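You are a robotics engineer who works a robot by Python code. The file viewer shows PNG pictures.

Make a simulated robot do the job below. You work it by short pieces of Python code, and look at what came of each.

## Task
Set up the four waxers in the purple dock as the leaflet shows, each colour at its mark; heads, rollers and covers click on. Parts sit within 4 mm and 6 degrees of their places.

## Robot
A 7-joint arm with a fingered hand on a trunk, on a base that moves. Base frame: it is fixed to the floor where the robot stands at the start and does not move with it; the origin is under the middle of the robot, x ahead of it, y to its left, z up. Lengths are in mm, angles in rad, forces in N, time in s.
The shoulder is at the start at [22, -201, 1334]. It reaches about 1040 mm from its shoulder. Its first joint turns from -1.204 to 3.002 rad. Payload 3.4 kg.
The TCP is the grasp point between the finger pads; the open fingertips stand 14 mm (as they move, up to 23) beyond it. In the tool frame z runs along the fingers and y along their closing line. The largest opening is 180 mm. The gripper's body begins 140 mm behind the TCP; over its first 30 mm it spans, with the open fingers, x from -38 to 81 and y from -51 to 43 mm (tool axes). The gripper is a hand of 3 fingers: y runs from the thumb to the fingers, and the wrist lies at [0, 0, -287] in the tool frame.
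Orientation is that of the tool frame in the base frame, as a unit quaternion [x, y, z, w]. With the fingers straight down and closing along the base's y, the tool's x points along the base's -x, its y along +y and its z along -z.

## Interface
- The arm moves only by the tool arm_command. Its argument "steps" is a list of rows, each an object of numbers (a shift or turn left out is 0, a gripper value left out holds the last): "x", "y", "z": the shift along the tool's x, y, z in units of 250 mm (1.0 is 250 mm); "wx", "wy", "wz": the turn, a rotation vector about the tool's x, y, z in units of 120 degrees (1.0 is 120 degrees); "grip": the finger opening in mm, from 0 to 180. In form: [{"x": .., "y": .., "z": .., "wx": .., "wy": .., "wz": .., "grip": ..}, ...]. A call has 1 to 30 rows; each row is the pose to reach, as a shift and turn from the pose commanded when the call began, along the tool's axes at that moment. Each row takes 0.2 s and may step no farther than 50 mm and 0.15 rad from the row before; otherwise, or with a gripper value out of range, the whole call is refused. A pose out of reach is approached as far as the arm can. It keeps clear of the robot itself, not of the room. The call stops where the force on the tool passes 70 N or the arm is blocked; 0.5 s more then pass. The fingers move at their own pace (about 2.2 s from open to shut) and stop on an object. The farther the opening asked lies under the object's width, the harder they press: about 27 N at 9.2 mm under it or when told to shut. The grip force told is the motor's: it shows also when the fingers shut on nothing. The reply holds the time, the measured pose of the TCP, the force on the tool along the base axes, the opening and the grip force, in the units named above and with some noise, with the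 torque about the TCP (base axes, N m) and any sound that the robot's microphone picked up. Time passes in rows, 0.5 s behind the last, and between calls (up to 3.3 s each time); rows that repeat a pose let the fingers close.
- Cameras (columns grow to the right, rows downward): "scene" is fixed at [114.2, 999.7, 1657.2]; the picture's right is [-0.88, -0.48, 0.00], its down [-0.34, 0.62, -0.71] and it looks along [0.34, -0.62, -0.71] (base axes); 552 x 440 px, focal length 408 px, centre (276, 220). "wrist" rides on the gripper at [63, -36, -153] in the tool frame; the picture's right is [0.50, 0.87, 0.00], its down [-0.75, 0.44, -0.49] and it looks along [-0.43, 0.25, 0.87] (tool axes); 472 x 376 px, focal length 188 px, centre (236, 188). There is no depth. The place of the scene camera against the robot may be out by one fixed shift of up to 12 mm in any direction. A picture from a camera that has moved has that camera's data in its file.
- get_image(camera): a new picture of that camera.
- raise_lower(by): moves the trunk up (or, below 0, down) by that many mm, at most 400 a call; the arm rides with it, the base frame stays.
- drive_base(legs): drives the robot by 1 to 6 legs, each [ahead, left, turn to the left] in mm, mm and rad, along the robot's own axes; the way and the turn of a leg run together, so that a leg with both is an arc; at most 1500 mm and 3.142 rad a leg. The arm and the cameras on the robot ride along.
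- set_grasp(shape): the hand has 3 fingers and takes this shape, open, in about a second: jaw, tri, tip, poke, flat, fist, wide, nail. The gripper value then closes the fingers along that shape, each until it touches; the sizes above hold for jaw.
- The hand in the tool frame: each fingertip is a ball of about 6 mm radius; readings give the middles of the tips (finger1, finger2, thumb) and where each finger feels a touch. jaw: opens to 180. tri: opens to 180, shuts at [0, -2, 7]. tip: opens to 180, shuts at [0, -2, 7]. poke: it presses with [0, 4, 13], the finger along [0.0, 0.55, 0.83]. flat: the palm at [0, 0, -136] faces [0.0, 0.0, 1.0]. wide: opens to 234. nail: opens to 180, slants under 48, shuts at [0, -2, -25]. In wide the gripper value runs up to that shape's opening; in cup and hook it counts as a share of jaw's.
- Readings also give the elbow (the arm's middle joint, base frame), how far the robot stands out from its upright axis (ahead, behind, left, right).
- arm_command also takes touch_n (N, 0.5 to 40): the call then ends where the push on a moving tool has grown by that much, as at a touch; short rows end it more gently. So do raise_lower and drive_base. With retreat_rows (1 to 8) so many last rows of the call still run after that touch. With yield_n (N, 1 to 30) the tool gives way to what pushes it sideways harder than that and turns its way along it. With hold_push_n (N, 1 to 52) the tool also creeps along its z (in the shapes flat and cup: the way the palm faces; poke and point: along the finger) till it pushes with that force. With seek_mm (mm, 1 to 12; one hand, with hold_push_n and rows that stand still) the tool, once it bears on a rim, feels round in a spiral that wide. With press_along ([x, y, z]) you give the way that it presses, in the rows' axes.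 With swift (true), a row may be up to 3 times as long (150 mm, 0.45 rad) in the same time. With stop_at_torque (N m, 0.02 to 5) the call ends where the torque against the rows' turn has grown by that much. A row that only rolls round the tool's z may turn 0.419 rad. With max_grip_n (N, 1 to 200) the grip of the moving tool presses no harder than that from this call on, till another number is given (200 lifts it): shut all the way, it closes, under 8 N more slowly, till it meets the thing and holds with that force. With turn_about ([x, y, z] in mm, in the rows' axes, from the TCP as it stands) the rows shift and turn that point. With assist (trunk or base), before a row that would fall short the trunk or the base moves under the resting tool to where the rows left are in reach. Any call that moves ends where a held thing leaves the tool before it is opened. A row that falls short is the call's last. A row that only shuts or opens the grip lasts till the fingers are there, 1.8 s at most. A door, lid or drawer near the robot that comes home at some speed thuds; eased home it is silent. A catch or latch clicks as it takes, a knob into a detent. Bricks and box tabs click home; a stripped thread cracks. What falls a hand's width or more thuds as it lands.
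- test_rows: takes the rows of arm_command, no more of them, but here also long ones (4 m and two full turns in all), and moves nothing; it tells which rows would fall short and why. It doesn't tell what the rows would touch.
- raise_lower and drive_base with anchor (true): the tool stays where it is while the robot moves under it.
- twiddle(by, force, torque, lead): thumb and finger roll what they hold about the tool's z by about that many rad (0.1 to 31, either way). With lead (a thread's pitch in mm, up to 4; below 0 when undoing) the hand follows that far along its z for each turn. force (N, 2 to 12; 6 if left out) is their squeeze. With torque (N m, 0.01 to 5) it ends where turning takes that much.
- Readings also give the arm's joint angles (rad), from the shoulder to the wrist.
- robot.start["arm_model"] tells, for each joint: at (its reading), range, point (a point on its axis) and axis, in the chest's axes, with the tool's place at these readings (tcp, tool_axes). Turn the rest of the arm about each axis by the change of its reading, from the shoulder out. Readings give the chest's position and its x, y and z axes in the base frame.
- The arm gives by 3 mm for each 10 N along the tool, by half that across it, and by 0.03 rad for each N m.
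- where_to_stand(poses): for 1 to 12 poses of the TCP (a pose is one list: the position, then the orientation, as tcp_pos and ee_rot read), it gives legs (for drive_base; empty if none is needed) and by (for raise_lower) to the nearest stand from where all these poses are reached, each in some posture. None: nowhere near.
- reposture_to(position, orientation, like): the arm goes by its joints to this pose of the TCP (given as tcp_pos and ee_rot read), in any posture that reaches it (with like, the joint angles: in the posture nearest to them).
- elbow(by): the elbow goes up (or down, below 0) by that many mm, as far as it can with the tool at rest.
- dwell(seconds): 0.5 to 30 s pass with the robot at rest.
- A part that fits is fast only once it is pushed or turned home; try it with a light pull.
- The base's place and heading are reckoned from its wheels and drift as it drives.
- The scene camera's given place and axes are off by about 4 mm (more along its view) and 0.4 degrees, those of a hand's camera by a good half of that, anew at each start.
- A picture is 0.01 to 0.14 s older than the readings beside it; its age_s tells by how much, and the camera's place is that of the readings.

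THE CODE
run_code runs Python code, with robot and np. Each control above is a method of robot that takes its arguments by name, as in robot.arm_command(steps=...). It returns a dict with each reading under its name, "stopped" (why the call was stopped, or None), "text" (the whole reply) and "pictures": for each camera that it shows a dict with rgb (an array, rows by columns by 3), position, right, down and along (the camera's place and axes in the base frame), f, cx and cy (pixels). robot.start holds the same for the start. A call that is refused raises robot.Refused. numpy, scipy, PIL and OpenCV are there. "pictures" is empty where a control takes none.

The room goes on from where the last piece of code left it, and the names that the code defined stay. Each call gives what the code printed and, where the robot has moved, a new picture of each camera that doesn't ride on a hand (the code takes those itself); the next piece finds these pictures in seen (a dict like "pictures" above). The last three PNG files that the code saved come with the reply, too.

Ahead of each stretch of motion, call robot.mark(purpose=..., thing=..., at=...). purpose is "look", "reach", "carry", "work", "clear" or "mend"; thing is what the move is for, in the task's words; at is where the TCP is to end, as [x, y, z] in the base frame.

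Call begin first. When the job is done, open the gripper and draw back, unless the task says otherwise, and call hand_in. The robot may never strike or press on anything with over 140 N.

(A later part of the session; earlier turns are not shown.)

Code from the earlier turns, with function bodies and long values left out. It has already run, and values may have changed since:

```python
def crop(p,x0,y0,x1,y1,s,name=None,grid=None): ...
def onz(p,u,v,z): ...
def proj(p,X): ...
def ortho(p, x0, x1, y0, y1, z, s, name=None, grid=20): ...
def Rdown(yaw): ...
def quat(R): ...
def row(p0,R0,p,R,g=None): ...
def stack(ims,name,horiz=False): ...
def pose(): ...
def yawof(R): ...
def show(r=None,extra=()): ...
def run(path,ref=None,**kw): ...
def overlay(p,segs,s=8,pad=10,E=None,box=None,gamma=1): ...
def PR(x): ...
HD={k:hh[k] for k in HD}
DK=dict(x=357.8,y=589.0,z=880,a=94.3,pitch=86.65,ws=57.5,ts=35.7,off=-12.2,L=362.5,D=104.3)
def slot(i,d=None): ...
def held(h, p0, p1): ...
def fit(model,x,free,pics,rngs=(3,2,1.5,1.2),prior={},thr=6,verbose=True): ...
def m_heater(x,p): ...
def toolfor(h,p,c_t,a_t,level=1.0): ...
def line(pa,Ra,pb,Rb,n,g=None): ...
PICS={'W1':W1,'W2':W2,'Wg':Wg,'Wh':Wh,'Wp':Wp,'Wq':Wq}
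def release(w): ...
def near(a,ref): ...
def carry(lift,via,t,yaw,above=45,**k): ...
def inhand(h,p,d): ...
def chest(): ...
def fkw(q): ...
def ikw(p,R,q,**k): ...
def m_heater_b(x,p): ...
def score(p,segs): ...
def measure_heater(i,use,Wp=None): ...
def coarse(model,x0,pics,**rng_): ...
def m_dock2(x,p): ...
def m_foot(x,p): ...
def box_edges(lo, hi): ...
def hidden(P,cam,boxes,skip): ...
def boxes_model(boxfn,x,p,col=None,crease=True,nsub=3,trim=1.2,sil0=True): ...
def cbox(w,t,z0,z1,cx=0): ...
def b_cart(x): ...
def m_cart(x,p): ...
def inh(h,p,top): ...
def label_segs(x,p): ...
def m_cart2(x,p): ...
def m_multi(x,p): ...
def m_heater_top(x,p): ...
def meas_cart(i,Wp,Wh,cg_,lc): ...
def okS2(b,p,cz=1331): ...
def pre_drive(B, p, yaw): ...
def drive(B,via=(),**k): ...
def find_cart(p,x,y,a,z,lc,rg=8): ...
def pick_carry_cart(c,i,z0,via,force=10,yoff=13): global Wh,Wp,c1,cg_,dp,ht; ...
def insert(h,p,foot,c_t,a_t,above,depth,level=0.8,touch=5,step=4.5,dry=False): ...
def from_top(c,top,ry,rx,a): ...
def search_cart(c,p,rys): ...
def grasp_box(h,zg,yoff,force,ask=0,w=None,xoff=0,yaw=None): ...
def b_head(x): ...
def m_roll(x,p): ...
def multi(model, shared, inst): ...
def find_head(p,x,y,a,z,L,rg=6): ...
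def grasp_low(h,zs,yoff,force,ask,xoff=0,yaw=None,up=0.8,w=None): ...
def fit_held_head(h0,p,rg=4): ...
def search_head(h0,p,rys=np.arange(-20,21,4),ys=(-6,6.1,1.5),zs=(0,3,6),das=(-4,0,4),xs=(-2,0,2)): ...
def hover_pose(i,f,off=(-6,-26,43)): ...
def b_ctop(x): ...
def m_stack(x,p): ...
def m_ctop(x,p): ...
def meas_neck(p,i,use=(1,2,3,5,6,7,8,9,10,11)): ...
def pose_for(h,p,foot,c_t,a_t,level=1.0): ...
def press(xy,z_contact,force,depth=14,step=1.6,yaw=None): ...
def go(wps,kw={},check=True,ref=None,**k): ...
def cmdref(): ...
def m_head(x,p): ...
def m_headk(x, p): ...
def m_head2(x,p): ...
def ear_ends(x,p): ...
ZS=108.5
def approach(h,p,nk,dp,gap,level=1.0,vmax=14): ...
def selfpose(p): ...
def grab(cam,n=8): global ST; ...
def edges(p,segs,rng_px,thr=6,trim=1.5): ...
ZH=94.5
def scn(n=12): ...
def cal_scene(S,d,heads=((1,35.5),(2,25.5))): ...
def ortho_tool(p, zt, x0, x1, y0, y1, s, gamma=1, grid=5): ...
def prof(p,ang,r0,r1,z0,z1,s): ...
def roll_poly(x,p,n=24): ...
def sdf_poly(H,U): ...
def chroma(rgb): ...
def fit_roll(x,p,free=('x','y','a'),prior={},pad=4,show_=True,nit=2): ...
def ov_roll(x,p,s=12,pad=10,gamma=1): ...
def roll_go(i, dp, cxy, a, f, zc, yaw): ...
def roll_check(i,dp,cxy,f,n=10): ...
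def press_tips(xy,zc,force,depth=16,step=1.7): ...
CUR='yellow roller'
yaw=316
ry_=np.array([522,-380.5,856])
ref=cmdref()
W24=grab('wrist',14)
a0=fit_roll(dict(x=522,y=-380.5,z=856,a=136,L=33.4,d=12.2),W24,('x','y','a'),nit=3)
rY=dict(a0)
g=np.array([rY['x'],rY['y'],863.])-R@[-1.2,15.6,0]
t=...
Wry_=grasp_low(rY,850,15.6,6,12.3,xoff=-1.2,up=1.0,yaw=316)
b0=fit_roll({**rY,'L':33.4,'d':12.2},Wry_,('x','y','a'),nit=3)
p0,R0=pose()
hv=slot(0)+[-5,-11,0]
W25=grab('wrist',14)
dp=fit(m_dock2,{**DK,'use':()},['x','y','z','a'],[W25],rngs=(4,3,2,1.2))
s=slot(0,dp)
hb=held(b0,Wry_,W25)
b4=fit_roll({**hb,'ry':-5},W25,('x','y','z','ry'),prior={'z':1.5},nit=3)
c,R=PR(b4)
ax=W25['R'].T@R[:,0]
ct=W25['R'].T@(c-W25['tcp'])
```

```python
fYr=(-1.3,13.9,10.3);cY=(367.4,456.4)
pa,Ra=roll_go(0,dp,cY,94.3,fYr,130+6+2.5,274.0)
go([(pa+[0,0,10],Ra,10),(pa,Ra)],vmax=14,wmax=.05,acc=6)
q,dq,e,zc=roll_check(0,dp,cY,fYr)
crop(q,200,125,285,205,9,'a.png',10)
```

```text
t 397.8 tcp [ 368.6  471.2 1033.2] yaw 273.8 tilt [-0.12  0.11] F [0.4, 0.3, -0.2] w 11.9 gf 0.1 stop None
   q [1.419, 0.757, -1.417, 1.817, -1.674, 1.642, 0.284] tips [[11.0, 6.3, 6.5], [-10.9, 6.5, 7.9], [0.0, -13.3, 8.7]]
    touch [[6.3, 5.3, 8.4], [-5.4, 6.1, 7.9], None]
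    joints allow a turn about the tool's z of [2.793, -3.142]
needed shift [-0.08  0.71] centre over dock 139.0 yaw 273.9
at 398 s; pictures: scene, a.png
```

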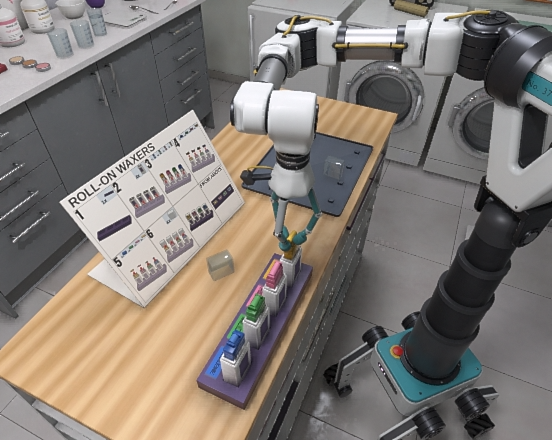

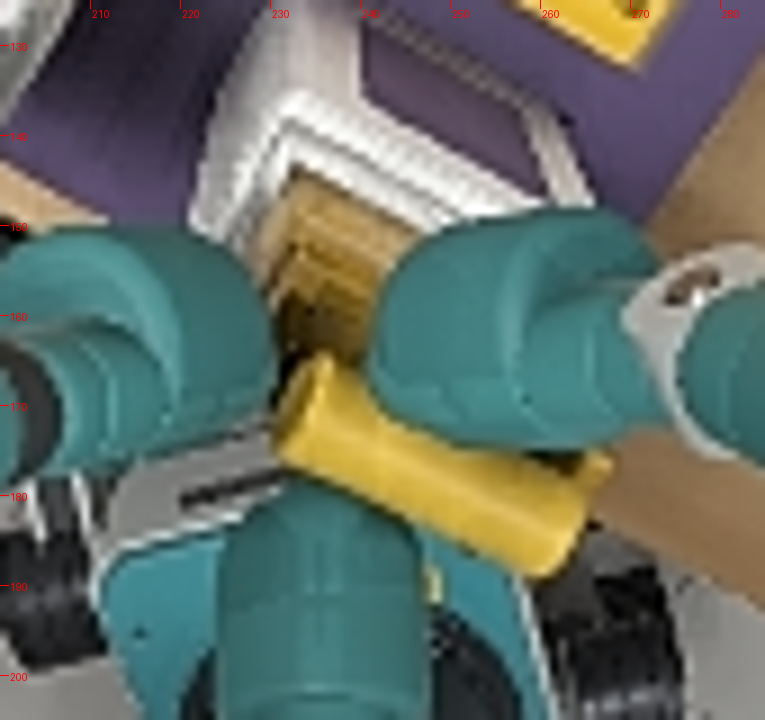

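```python
p0,R0=pose();pa=p0+[e[0]+0.3,e[1],-1.5]
r=run(line(p0,R0,pa,R0,1)+line(pa,R0,pa-[0,0,zc-1.5-128.3],R0,5),touch_n=2);show(r)
q2,dq2,e2,zc2=roll_check(0,dp,cY,fYr)
S9=scn(10);c=np.array(cY)+(slot(0,dq2)-slot(0,dp))[:2]
stack([ortho(q2,c[0]-20,c[0]+20,c[1]-30,c[1]+30,dq2['z']+130,14,grid=5),crop(S9,270,220,315,270,12,None,5)],'a.png',True)
```

```text
t 399.4 tcp [ 369.3  469.8 1021.2] yaw 273.8 tilt [-0.01  0.23] F [0.3, 0.2, 0.1] w 12.0 gf 0.1 stop None
   q [1.401, 0.759, -1.424, 1.817, -1.693, 1.625, 0.283] tips [[11.0, 6.3, 6.5], [-10.9, 6.5, 7.9], [0.0, -13.3, 8.7]]
    touch [[5.5, 5.7, 8.0], [-5.5, 5.8, 7.4], [0.4, -8.1, 8.8]]
    joints allow a turn about the tool's z of [2.793, -3.142]
needed shift [0.09 0.63] centre over dock 126.4 yaw 273.9
at 400 s; pictures: scene, a.png
```

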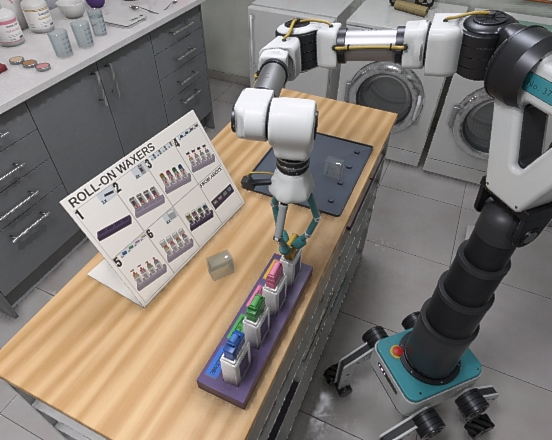

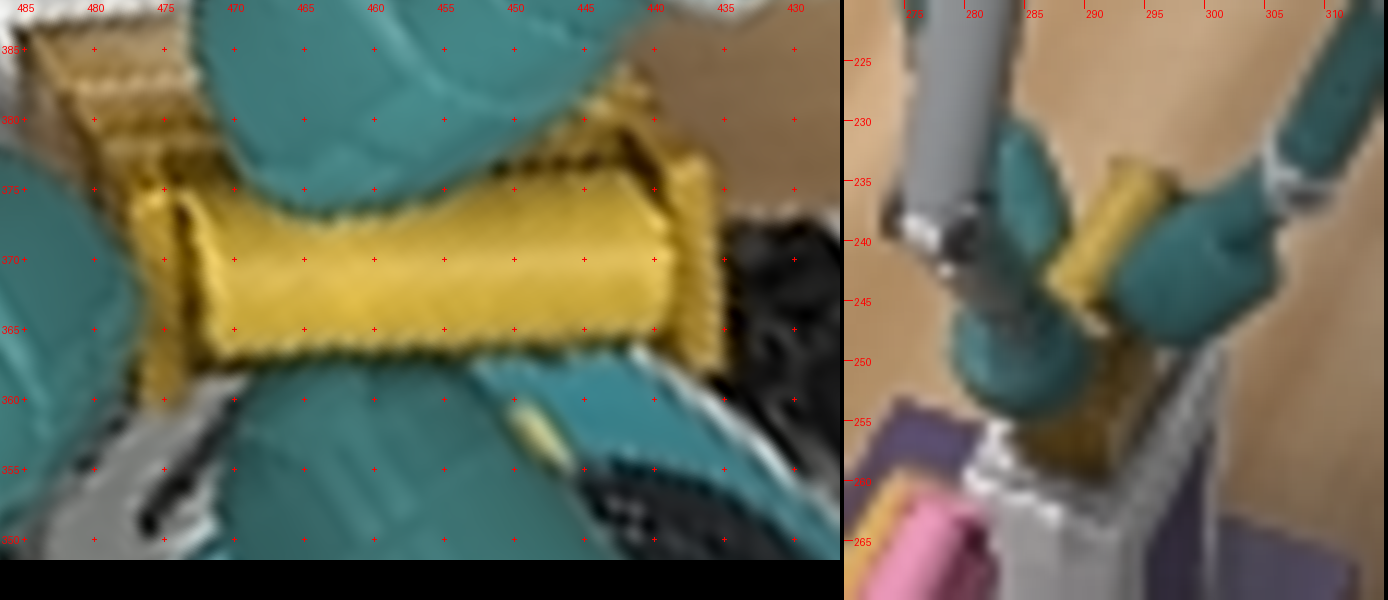

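```python
release(20)
p0,R0=pose()
robot.mark(purpose='work',thing=CUR,at=[float(c[0]+1.2),float(c[1]),1028.])
go([(p0+[0,0,16],R0,7),((c[0]+1.2,c[1],1039),274.3)],vmax=13,acc=7,wmax=.08,check=False)
q3=grab('wrist',10);S9=scn(10)
d3=fit(m_dock2,{**dp,'use':()},['x','y','z','a'],[q3],rngs=(3,2,1.2));s=slot(0,d3);print(s,q3['tcp'])
c=np.array(cY)+(s-slot(0,dp))[:2];print(c)
stack([crop(q3,200,125,275,195,11,None,10),crop(S9,270,220,315,270,12,None,5)],'a.png',True)
```

```text
t 401.5 tcp [ 368.7  458.5 1038.9] yaw 274.4 tilt [ 0.12 -0.22] F [0.6, 0.1, -0.6] w 20.8 gf 0.0 stop None
   q [1.422, 0.782, -1.41, 1.85, -1.667, 1.656, 0.286] tips [[13.8, 8.3, 8.4], [-14.7, 8.7, 6.8], [0.0, -16.8, 6.5]]
    joints allow a turn about the tool's z of [2.793, -3.142]
{'x': 359.4, 'y': 585.54, 'z': 884.67, 'a': 94.21} n [641] med res 0.09
[368.94 455.92 884.67] [ 369.07  457.49 1039.07]
[369.26 455.82]
at 401 s; pictures: scene, a.png
```

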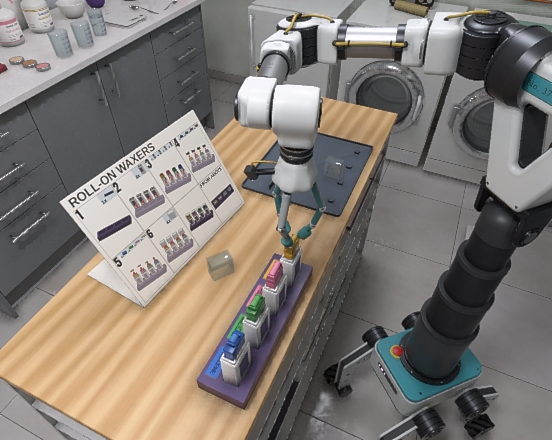

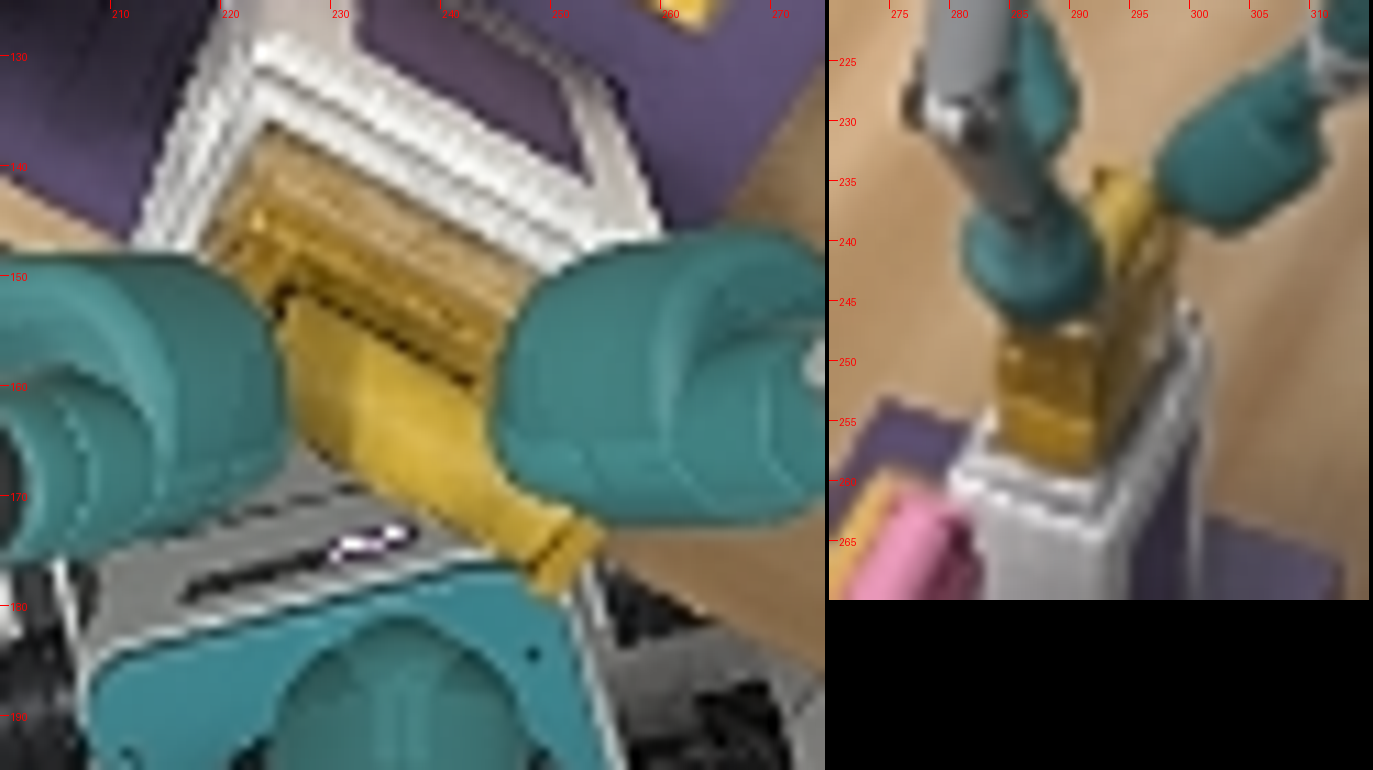

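```python
r=press_tips((c[0]+1.0,c[1]),1031,14)
KS={'K1':(545,490,850),'K2':(452,0,854.5),'K3':(712,-198,850),'K4':(860,-115,850)}
for kn,K in KS.items():
    o=[]
    for k,p in PICS.items():
        X=np.array(K)+[0,0,25];z=(X-p['position'])@p['along'];u=proj(p,X)
        if z>50 and 10<u[0]<462 and 10<u[1]<366:o.append((round(float(np.linalg.norm(X-p['position']))),k,u.astype(int).tolist()))
    print(kn,sorted(o)[:16])
```

```text
t 405.0 tcp [ 369.5  456.3 1028.7] yaw 274.4 tilt [ 0.13 -0.34] F [0.0, -0.4, 1.5] w 0.0 gf 7.1 stop stopped in row 12: the force on the tool changed by as much as was asked; the commanded pose now lies on the row's line, as far along as the tool got
   q [1.407, 0.787, -1.415, 1.847, -1.679, 1.644, 0.278] tips [[4.6, 3.6, 7.6], [-4.8, 2.6, 7.1], [-0.7, -4.9, 7.2]]
    joints allow a turn about the tool's z of [2.793, -3.142]
    heard snap
    stopped in row 12 the force on the tool changed by as much as was asked; the commanded pose now lies on the row's line, as far along as the tool got
K1 [(313, 'Wp2', [376, 38]), (314, 'Wrp', [374, 30]), (349, 'Wp3', [428, 75]), (354, 'Wphp', [340, 24]), (357, 'Wrg', [411, 77]), (364, 'W12', [339, 29]), (370, 'W23', [333, 35]), (387, 'Wqhg', [384, 87]), (392, 'Wphg', [387, 69]), (397, 'W19', [379, 69]), (403, 'Wpy', [291, 21]), (413, 'Wpp', [329, 50]), (416, 'W15', [81, 93]), (426, 'Wqhb', [440, 115]), (442, 'W21', [414, 102]), (445, 'W17', [411, 100])]
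K2 [(184, 'Why', [97, 140]), (221, 'W13', [130, 131]), (229, 'Wrollp', [332, 242]), (253, 'W22', [308, 208]), (259, 'W20', [417, 125]), (341, 'Whg', [208, 325]), (342, 'W9', [228, 191]), (345, 'Whp', [181, 321]), (366, 'W10', [212, 296]), (370, 'W11', [186, 291]), (411, 'Whbl', [32, 314]), (425, 'W16', [59, 278]), (428, 'W2', [437, 134]), (430, 'W15', [361, 165]), (451, 'Wh3', [172, 302]), (487, 'W4', [183, 272])]
K3 [(164, 'Whp', [333, 102]), (205, 'W11', [306, 101]), (278, 'Wh3', [308, 200]), (313, 'Wh4', [252, 238]), (326, 'W8', [191, 158]), (336, 'W4', [297, 178]), (359, 'W5', [250, 215]), (383, 'W7', [147, 193]), (398, 'Wh2', [196, 280]), (433, 'W3', [200, 253]), (615, 'W10', [311, 354])]
K4 [(221, 'Wh3', [270, 64]), (276, 'Wh4', [153, 183]), (287, 'W4', [265, 70]), (307, 'Wh2', [268, 234]), (325, 'W5', [168, 166]), (327, 'W8', [135, 34]), (352, 'W3', [263, 209]), (368, 'W7', [85, 96]), (636, 'W10', [389, 344])]
at 405 s; pictures: scene
```

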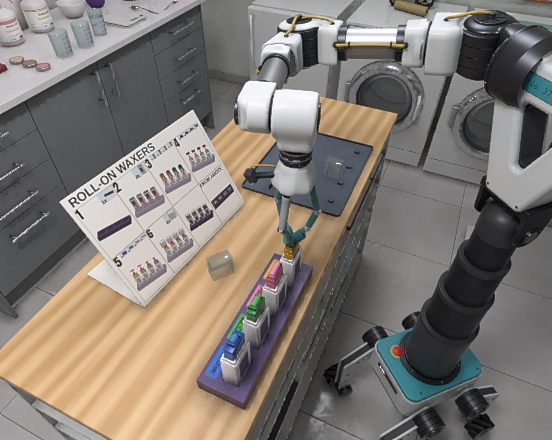

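```python
def kcrop(k,K,s=5,r=62):
    p=PICS[k] if isinstance(k,str) else k
    X=np.array(K)+[0,0,22];u=proj(p,X).astype(int);z=(X-p['position'])@p['along'];h=int(r*p['f']/z)+4
    return crop(p,u[0]-h,u[1]-h,u[0]+h,u[1]+h,500/(2*h),None,10)
stack([stack([kcrop(k,KS['K3']) for k in('Whp','W11','W8')],None,True),stack([kcrop(k,KS['K4']) for k in('Wh3','W4','W7')],None,True)],'a.png')
S9=scn(16)
stack([stack([kcrop(k,KS['K1']) for k in('Wp2','W15',S9)],None,True),stack([kcrop(k,KS['K2']) for k in('Why','W13','W22')],None,True)],'b.png')
```

```text
at 405 s; pictures: a.png, b.png
```

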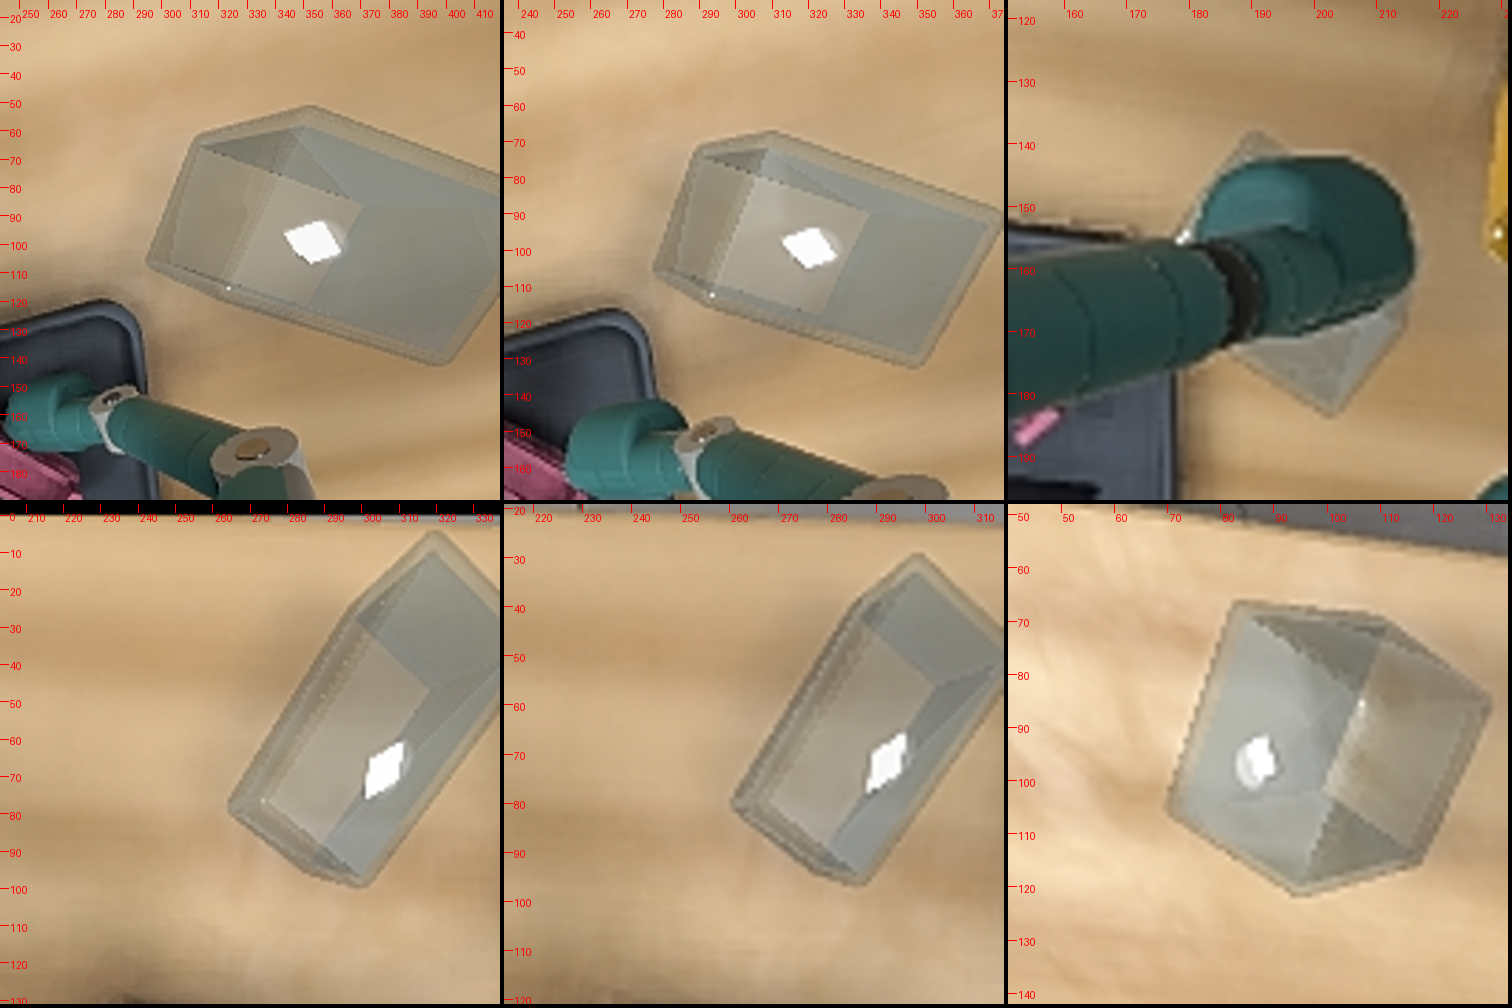

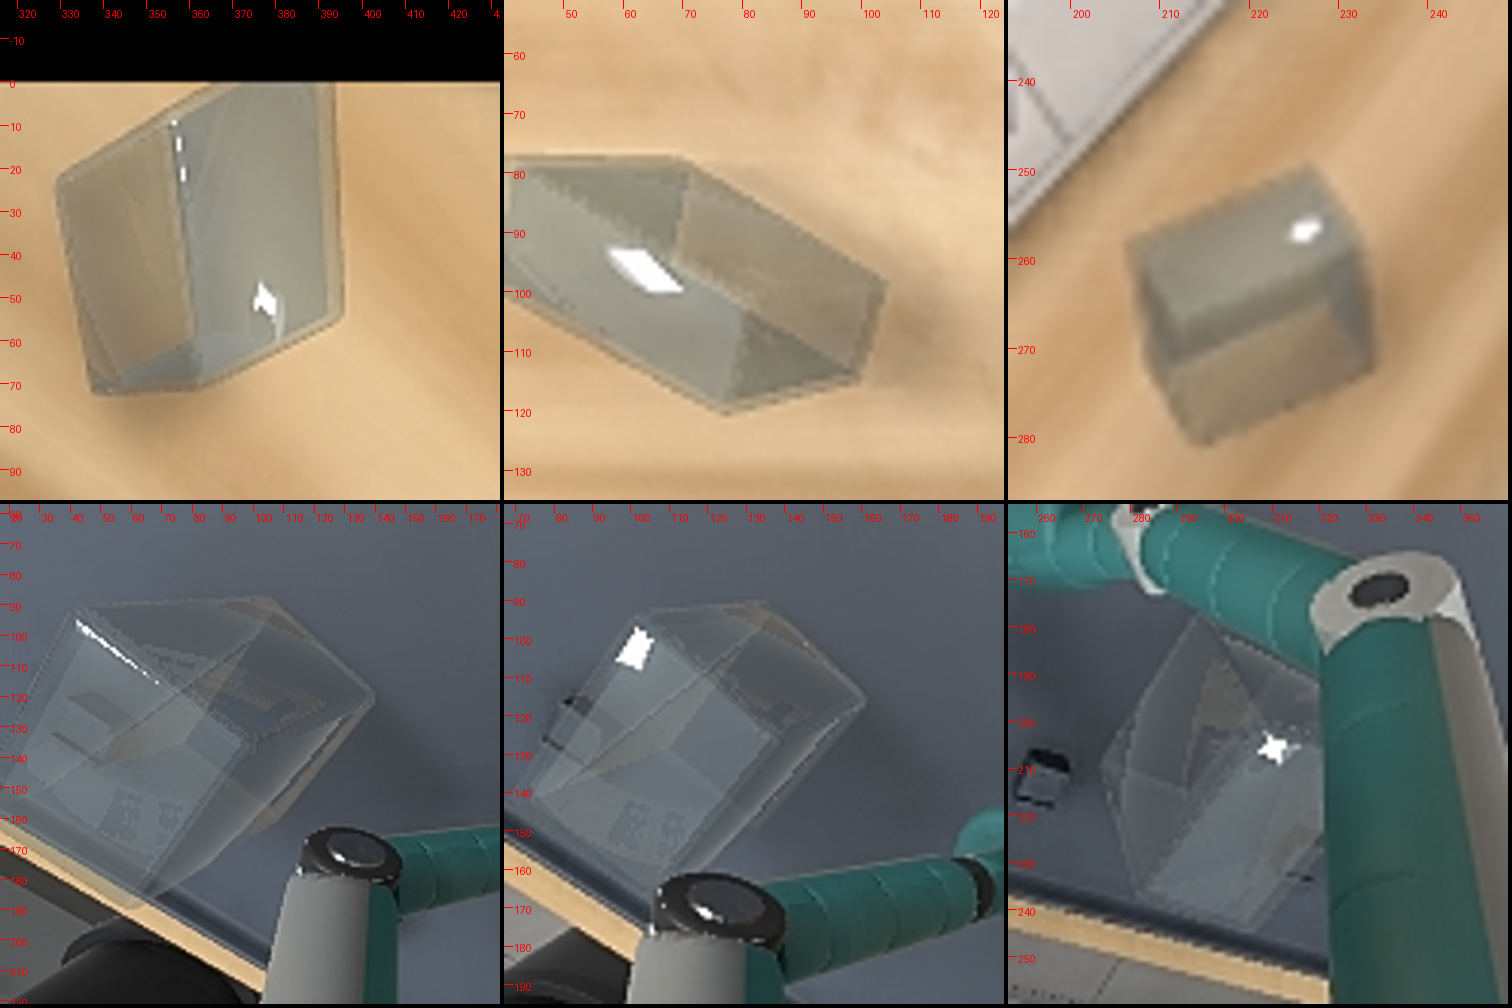

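```python
def b_cov(x): return [cbox(x['w'],x['t'],0,x['h'])]
def m_cov(x,p): return boxes_model(b_cov,x,p,crease=False,nsub=3,trim=3)
p=PICS['W11']
B=[onz(p,*u,850) for u in((289,71.5),(277.5,105))];print(B,np.linalg.norm(B[0]-B[1]))
for h in(40,45,50,55):
    T=np.array([onz(p,*u,850+h) for u in((310,67),(374,91),(349,132.5),(293,113.5))]);print(h,T[:,:2].tolist(),np.linalg.norm(T-np.roll(T,1,0),axis=1))
```

```text
[array([ 738.51, -189.29,  850.  ]), array([ 710.02, -175.98,  850.  ])] 31.44729983411849
40 [[738.7715191049671, -196.13294221420182], [711.8592503004934, -249.4964683711225], [679.8846544684167, -232.68811623132683], [705.975033235985, -181.72912253751792]] [35.82 59.77 36.12 57.25]
45 [[738.7863640739287, -194.44381462391524], [712.6300578763222, -246.30836532698982], [681.5536248485174, -229.9721579102221], [706.911127808008, -180.44459662354268]] [34.81 58.09 35.11 55.64]
50 [[738.8012090428903, -192.75468703362867], [713.4008654521512, -243.1202622828572], [683.222595228618, -227.25619958911744], [707.8472223800309, -179.16007070956746]] [33.81 56.41 34.09 54.03]
55 [[738.8160540118519, -191.06555944334212], [714.17167302798, -239.93215923872452], [684.8915656087187, -224.54024126801278], [708.7833169520537, -177.87554479559225]] [32.8  54.73 33.08 52.43]
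at 405 s; pictures: none, as the robot has not moved
```

```python
x0=dict(x=712,y=-208,z=850,a=62.5,w=54,t=32,h=58,rx=0,ry=0)
pk=[PICS[k] for k in('W11','Whp','W4','W7')]
k3=fit(m_cov,x0,['x','y','a','w','t','h'],pk[:2],rngs=(4,3,2,1.5))
ims=[overlay(p,m_cov(k3,p),4,pad=6) for p in pk]
CV={k:k3[k] for k in('w','t','h')}
p=PICS['W4'];T=np.array([onz(p,*u,850+58) for u in((298,29),(286,96.5))]);print(T,[onz(p,*u,850) for u in((260,80),(285,39))])
p=PICS['W15'];print([onz(p,*u,850) for u in((70,77),(104.5,98),(100,115.5))])
p=PICS['W13'];print([onz(p,*u,854.5) for u in((135,90),(161,116))],[onz(p,*u,854.5+58) for u in((100,94),)])
stack(ims,'a.png',True)
```

```text
{'x': 713.04, 'y': -207.77, 'a': 64.27, 'w': 54.54, 't': 33.78, 'h': 58.85} n [79, 262] med res 0.13
[[ 897.54 -136.96  908.  ]
 [ 834.19 -139.64  908.  ]] [array([ 848.97, -112.11,  850.  ]), array([ 898.39, -136.66,  850.  ])]
[array([566.99, 518.61, 850.  ]), array([538.53, 470.8 , 850.  ]), array([509.  , 486.91, 850.  ])]
[array([477.02,  25.37, 854.5 ]), array([476.61,  -7.52, 854.5 ])] [array([476.66,  24.49, 912.5 ])]
at 405 s; pictures: a.png
```

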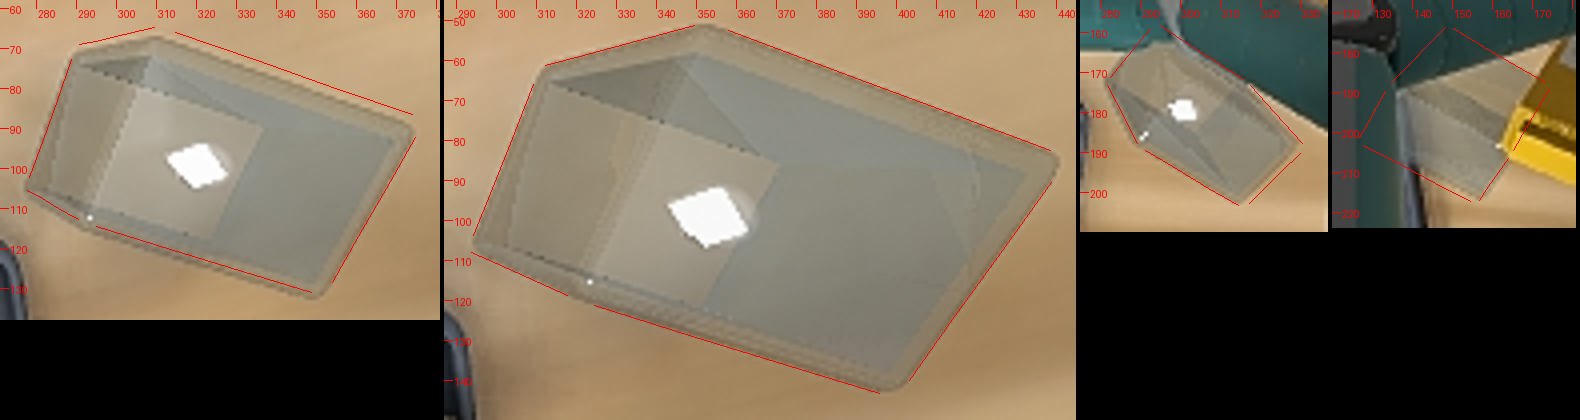

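```python
KP={'K1':dict(x=538,y=502.7,z=850,a=59.2),'K2':dict(x=449.3,y=9.3,z=854.5,a=179.3),'K3':dict(x=713,y=-207.8,z=850,a=64),'K4':dict(x=866.3,y=-139.4,z=850,a=153.6)}
CV=dict(w=55,t=33.4,h=58.5,rx=0,ry=0)
p0,R0=pose()
for yaw in(153.6,333.6):
    g=np.array([866.3,-139.4,902])-Rdown(yaw)@[-1.2,8,0]
    path=line(p0,R0,np.array([650,100,1040.]),Rdown((yaw+274)/2),6)+line(np.array([650,100,1040.]),Rdown((yaw+274)/2),g+[0,0,60],Rdown(yaw),6)+[(g,Rdown(yaw),None)]
    print(yaw,robot.test_rows(steps=[row(p0,R0,a,b) for a,b,_ in path])['text'][:700])
    print(robot.where_to_stand(poses=[list(map(float,g))+quat(Rdown(yaw)),list(map(float,g+[0,0,60]))+quat(Rdown(yaw))])['text'])
CUR='cover';yaw=239.2;K=KP['K1']
g=np.array([K['x'],K['y'],902.5])-Rdown(yaw)@[-1.2,8,0]
robot.mark(purpose='reach',thing=CUR,at=[float(v) for v in g])
ref=cmdref();p0=ref[0]
go([(p0+[0,0,26],274.4,12),((470,490,1045),256,50),(g+[-3,0,80],yaw,30),(g+[0,0,42],yaw)],ref=ref,grip=54,gspan=(0.2,1),vmax=36)
W26=grab('wrist',14);PICS['W26']=W26
kk=fit(m_cov,{**CV,**K},['x','y','a'],[W26],rngs=(4,3,2,1.5))
stack([crop(W26,130,60,340,250,4,None,20),overlay(W26,m_cov(kk,W26),8,E=kk['_E'][0])],'a.png',True)
crop(scn(10),210,220,315,375,6,'b.png',10)
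```

```text
153.6 would fall short: row 12, 13 (row 12: joint 4 at its end (1 is at the shoulder); short by 34.0 mm and 0.105 rad; the last pose is in reach with the trunk moved by -200.0 mm; with assist the robot looks for a place from which the rows are in reach)
fingertips at the last pose, as now bent (base frame): [[871.0, -145.0, 891.0], [875.0, -137.0, 892.0], [880.0, -145.0, 892.0]]
legs: [[-225.0, -300.0, 0.0], [0.0, 0.0, 0.524]]
by: -100.0
333.6 would fall short: row 12, 13 (row 12: joint 4, 7 at its end (1 is at the shoulder); short by 15.0 mm and 0.017 rad; the last pose is in reach with the trunk moved by -50.0 mm; with assist the robot looks for a place from which the rows are in reach)
fingertips at the last pose, as now bent (base frame): [[866.0, -132.0, 891.0], [862.0, -140.0, 892.0], [857.0, -132.0, 892.0]]
legs: [[-150.0, -225.0, 0.0], [0.0, 0.0, 0.524]]
by: -100.0
t 407.4 tcp [547.1 506.  945.3] yaw 239.3 tilt [-0.22  0.06] F [-0.5, 0.4, -0.3] w 53.6 gf 0.2 stop None
   q [1.311, 0.733, -1.403, 1.253, -1.754, 1.497, 0.354] tips [[28.2, 16.9, 6.6], [-28.4, 16.8, 7.2], [0.2, -32.6, 7.0]]
    joints allow a turn about the tool's z of [2.618, -3.316]
{'x': 536.08, 'y': 507.41, 'a': 59.59} n [82] med res 0.13
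at 407 s; pictures: scene, a.png, b.png
```

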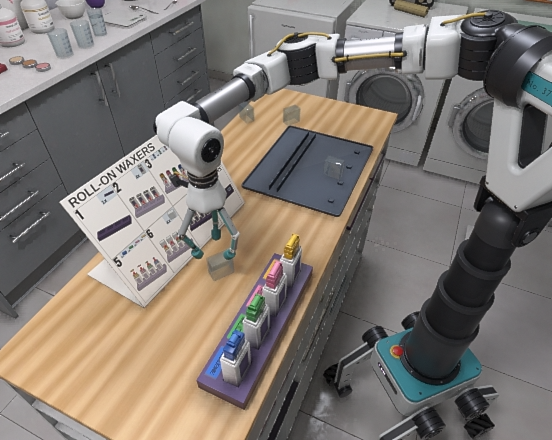

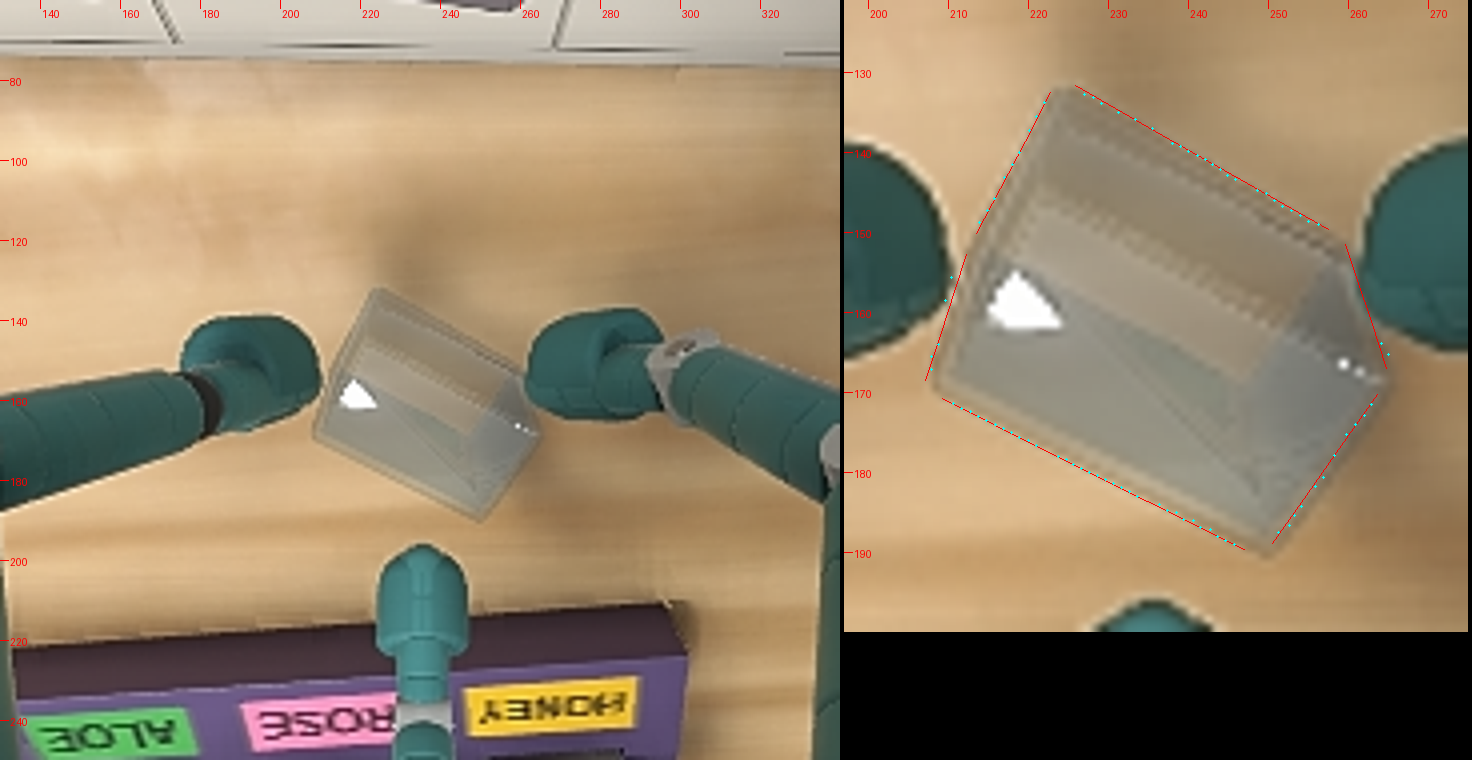

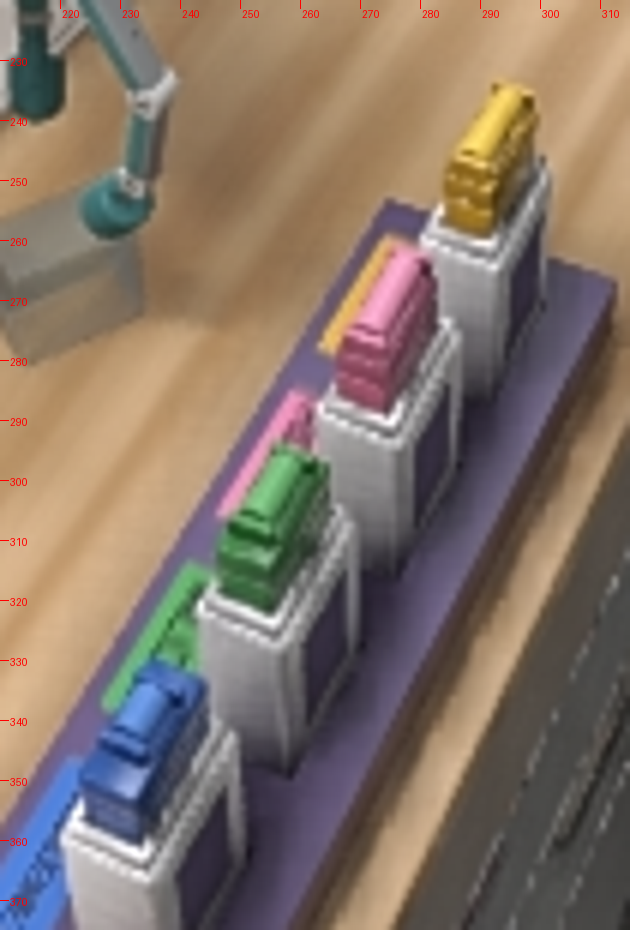

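```python
Wk1=grasp_box(kk,902.5,7.5,10,35,xoff=-1.2);PICS['Wk1']=Wk1
k1=fit(m_cov,kk,['x','y','a'],[Wk1],rngs=(3,2,1.5,1.2));inh(k1,Wk1,58.5)
stack([overlay(Wk1,m_cov(k1,Wk1),8,E=k1['_E'][0]),ortho_tool(Wk1,Wk1['tcp'][2]-908.5,-25,30,-30,45,10)],'a.png',True)
```

```text
t 408.6 tcp [538.3 515.3 899.2] yaw 239.7 tilt [0.17 0.19] F [0.5, 0.3, -0.3] w 53.6 gf 0.1 stop None
   q [1.253, 0.696, -1.421, 1.218, -1.789, 1.426, 0.353] tips [[28.2, 16.9, 6.6], [-28.4, 16.8, 7.2], [0.2, -32.6, 7.0]]
    joints allow a turn about the tool's z of [2.618, -3.316]
t 409.7 tcp [538.4 515.4 899.1] yaw 239.7 tilt [0.2 0.3] F [0.9, 0.1, 0.3] w 39.8 gf 9.8 stop None
   q [1.253, 0.696, -1.421, 1.218, -1.789, 1.424, 0.353] tips [[22.1, 11.9, 7.7], [-21.0, 11.9, 6.7], [0.2, -23.9, 5.8]]
    mean force [-0.22, 0.05, -0.07]
    touch [[18.5, 12.3, 7.3], [-17.8, 11.5, 7.6], [0.1, -19.7, 6.0]]
    joints allow a turn about the tool's z of [2.618, -3.316]
{'x': 533.56, 'y': 506.95, 'a': 61.92} n [51] med res 0.15
foot [-0.95  8.96 50.22] top [-0.99  8.75 -8.28] world foot [533.56 506.95 850.  ]
at 410 s; pictures: scene, a.png
```

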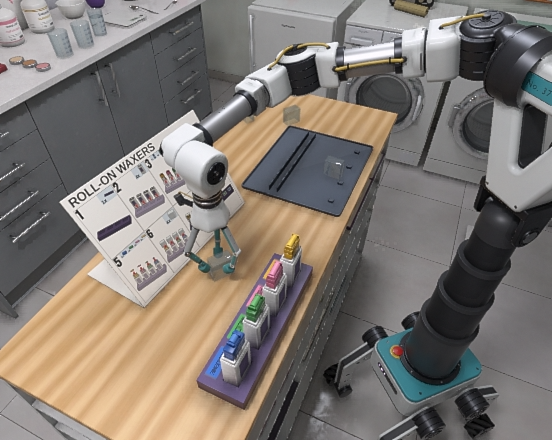

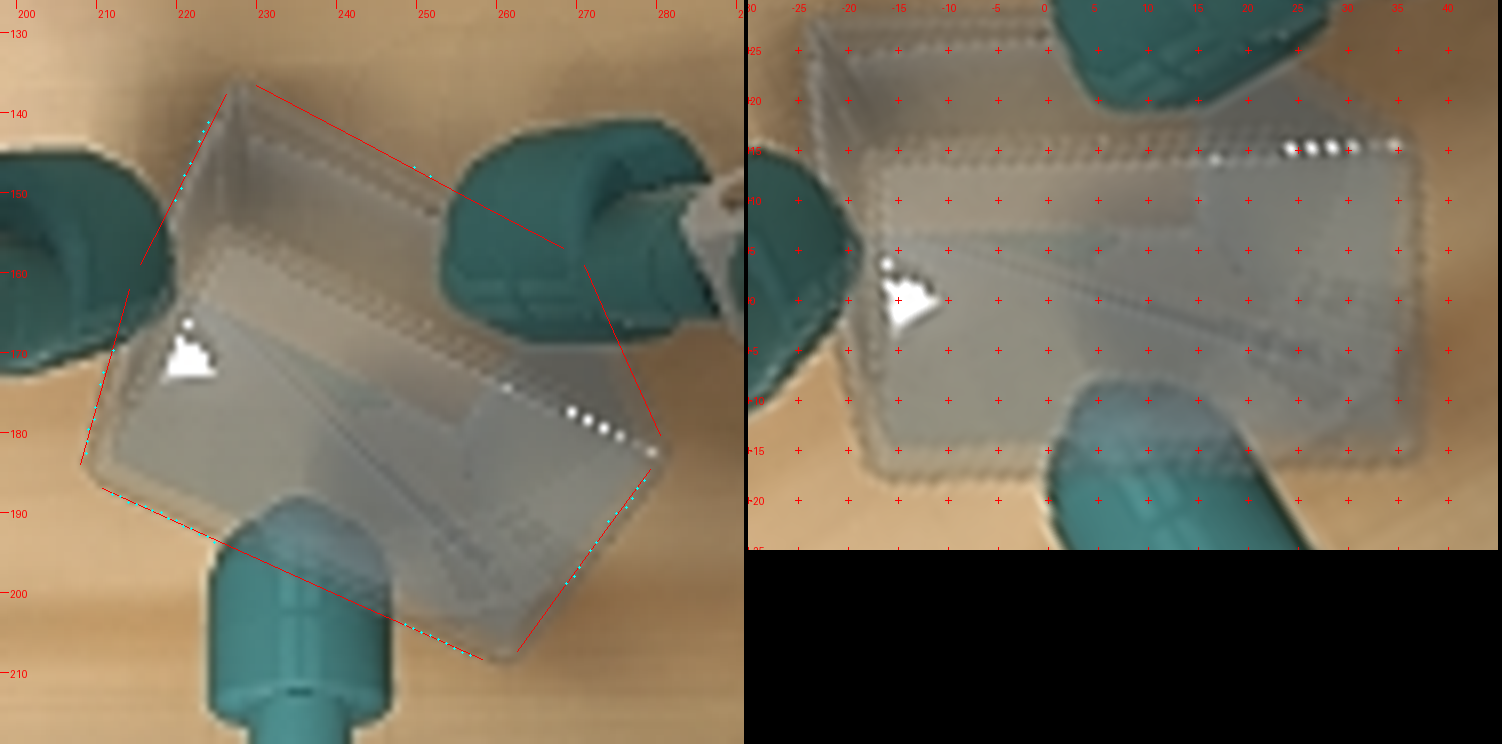

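```python
def to_hover_cover(i,k,pk,vias,vmax=40):
    f=pk['R'].T@(PR(k)[0]-pk['tcp']);da=(k['a']-yawof(pk['R'])+90)%180-90;yaw=274.2-da
    tgt=slot(i)+[0,0,86.5]-Rdown(yaw)@f
    hv=tgt+[-7,-10,0];hv[2]=slot(i)[2]+133+14+f[2]
    robot.mark(purpose='carry',thing=CUR,at=[float(v) for v in tgt])
    go(vias(hv)+[(hv,yaw)],vmax=vmax)
    return grab('wrist',14)
def meas_cover(i,k,pk,p):
    dp=fit(m_dock2,{**DK,'use':()},['x','y','z','a'],[p],rngs=(4,3,2,1.2));s=slot(i,dp)
    ht=fit(m_heater_top,{**HD,'x':s[0],'y':s[1],'z':s[2]+ZH,'a':dp['a'],'use':(1,2,3,5,6,7,8,9,10,11)},['x','y','a'],[p],rngs=(1.5,1.2),prior={'x':1.5,'y':1.5,'a':1});print('slot',s)
    h=held(k,pk,p);hf=fit(m_cov,h,['x','y','a','rx','ry'],[p],rngs=(1.5,1.2,1),prior={'rx':1,'ry':1,'x':1,'y':1,'a':1},thr=4);inh(h,p,58.5);inh(hf,p,58.5)
    stack([overlay(p,m_cov(hf,p)+m_heater_top(ht,p),7,E=hf['_E'][0]),crop(p,195,85,290,220,7)],'a.png',True)
    return dp,ht,h,hf
p0,R0=pose()
Wc3=to_hover_cover(3,k1,Wk1,lambda hv:[(p0+[0,0,120],R0,60),((430,660,1088),268,50)]);PICS['Wc3']=Wc3
dp,ht,h,hf=meas_cover(3,k1,Wk1,Wc3)
```

```text
t 412.7 tcp [ 342.3  717.1 1080.4] yaw 272.1 tilt [0.11 0.23] F [-0.2, 0.3, 0.4] w 39.3 gf 9.9 stop None
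   q [1.539, 0.115, -1.391, 0.894, -1.716, 1.679, 0.038] tips [[22.1, 11.9, 7.7], [-21.0, 11.9, 6.7], [-0.3, -23.2, 6.5]]
    touch [[18.3, 12.4, 6.9], [-16.9, 11.9, 6.6], [-0.6, -19.6, 5.6]]
    joints allow a turn about the tool's z of [2.967, -2.967]
{'x': 358.26, 'y': 584.67, 'z': 881.4, 'a': 94.21} n [579] med res 0.11
{'x': 349.84, 'y': 714.29, 'a': 94.16} n [118] med res 0.15
slot [348.71 714.3  881.4 ]
{'x': 341.36, 'y': 707.8, 'a': 93.84, 'rx': 0.38, 'ry': -1.11} n [58] med res 0.22
foot [-0.95  8.96 50.22] top [-0.99  8.75 -8.28] world foot [ 341.54  706.91 1029.  ]
foot [-1.09  8.06 50.22] top [-0.64  8.96 -8.27] world foot [ 341.36  707.8  1029.  ]
at 413 s; pictures: scene, a.png
```

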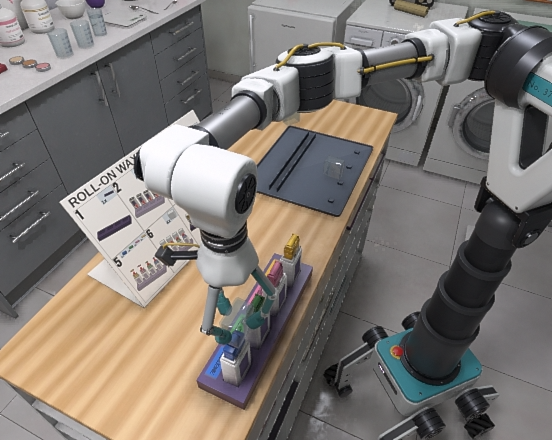

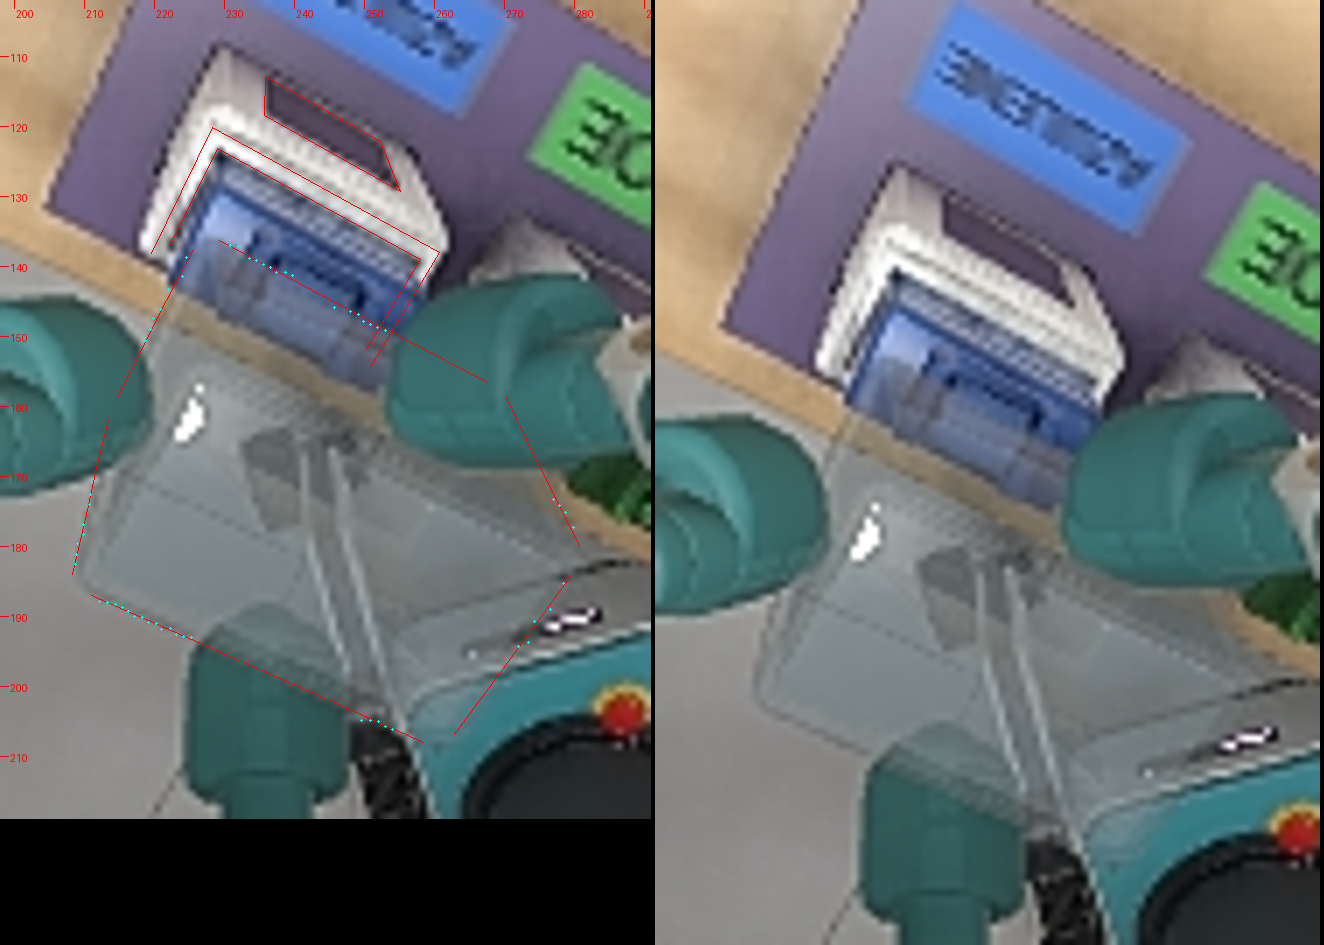

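```python
def avgk(h,hf):
    o=dict(h)
    for k in('x','y','a','rx','ry'):o[k]=0.5*(h[k]+hf[k])
    return o
def cov_approach(i,hk,p,dp,ht):
    s=slot(i,dp);c=np.array([0.75*ht['x']+0.25*s[0],0.75*ht['y']+0.25*s[1],s[2]+ZH+4]);a=0.5*(ht['a']+dp['a'])
    pa,Ra=pose_for(hk,p,[0,0,0],c,a,1.0)
    go([(pa+[0,0,40],Ra,5),(pa,Ra)],vmax=14,wmax=.05,acc=6)
    return cov_check(i,hk,p,dp,c)+(c,)
def cov_check(i,hk,p,dp,c):
    q=grab('wrist',12);dq=fit(m_dock2,{**dp,'use':()},['x','y','z','a'],[q],rngs=(3,2,1.2),verbose=False)
    t=c+slot(i,dq)-slot(i,dp);hq=held(hk,p,q);f=PR(hq)[0];e=(t-f)[:2]
    print('needed shift',e,'foot over dock %.1f'%(f[2]-dq['z']),'a %.1f rx %.1f ry %.1f'%(hq['a'],hq['rx'],hq['ry']))
    return q,dq,hq,e,f[2]-dq['z']
hk=avgk(h,hf)
q,dq,hq,e,zf,c3=cov_approach(3,hk,Wc3,dp,ht)
S9=scn(10)
stack([overlay(q,m_cov(hq,q),7,pad=14),crop(S9,205,305,260,385,9,None,5)],'a.png',True)
```

```text
t 414.4 tcp [ 350.5  723.2 1029.8] yaw 272.2 tilt [ 0.35 -0.57] F [1.3, -0.1, -0.2] w 39.4 gf 9.8 stop None
   q [1.485, 0.084, -1.421, 0.81, -1.744, 1.618, -0.014] tips [[21.2, 13.2, 7.5], [-21.0, 11.9, 6.7], [-0.3, -23.2, 6.5]]
    touch [[18.0, 13.3, 7.3], [-17.2, 11.9, 6.8], [-0.4, -19.3, 6.4]]
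    joints allow a turn about the tool's z of [2.967, -2.967]
needed shift [-0.98 -0.12] foot over dock 98.6 a 94.0 rx -0.0 ry 0.2
at 414 s; pictures: scene, a.png
```

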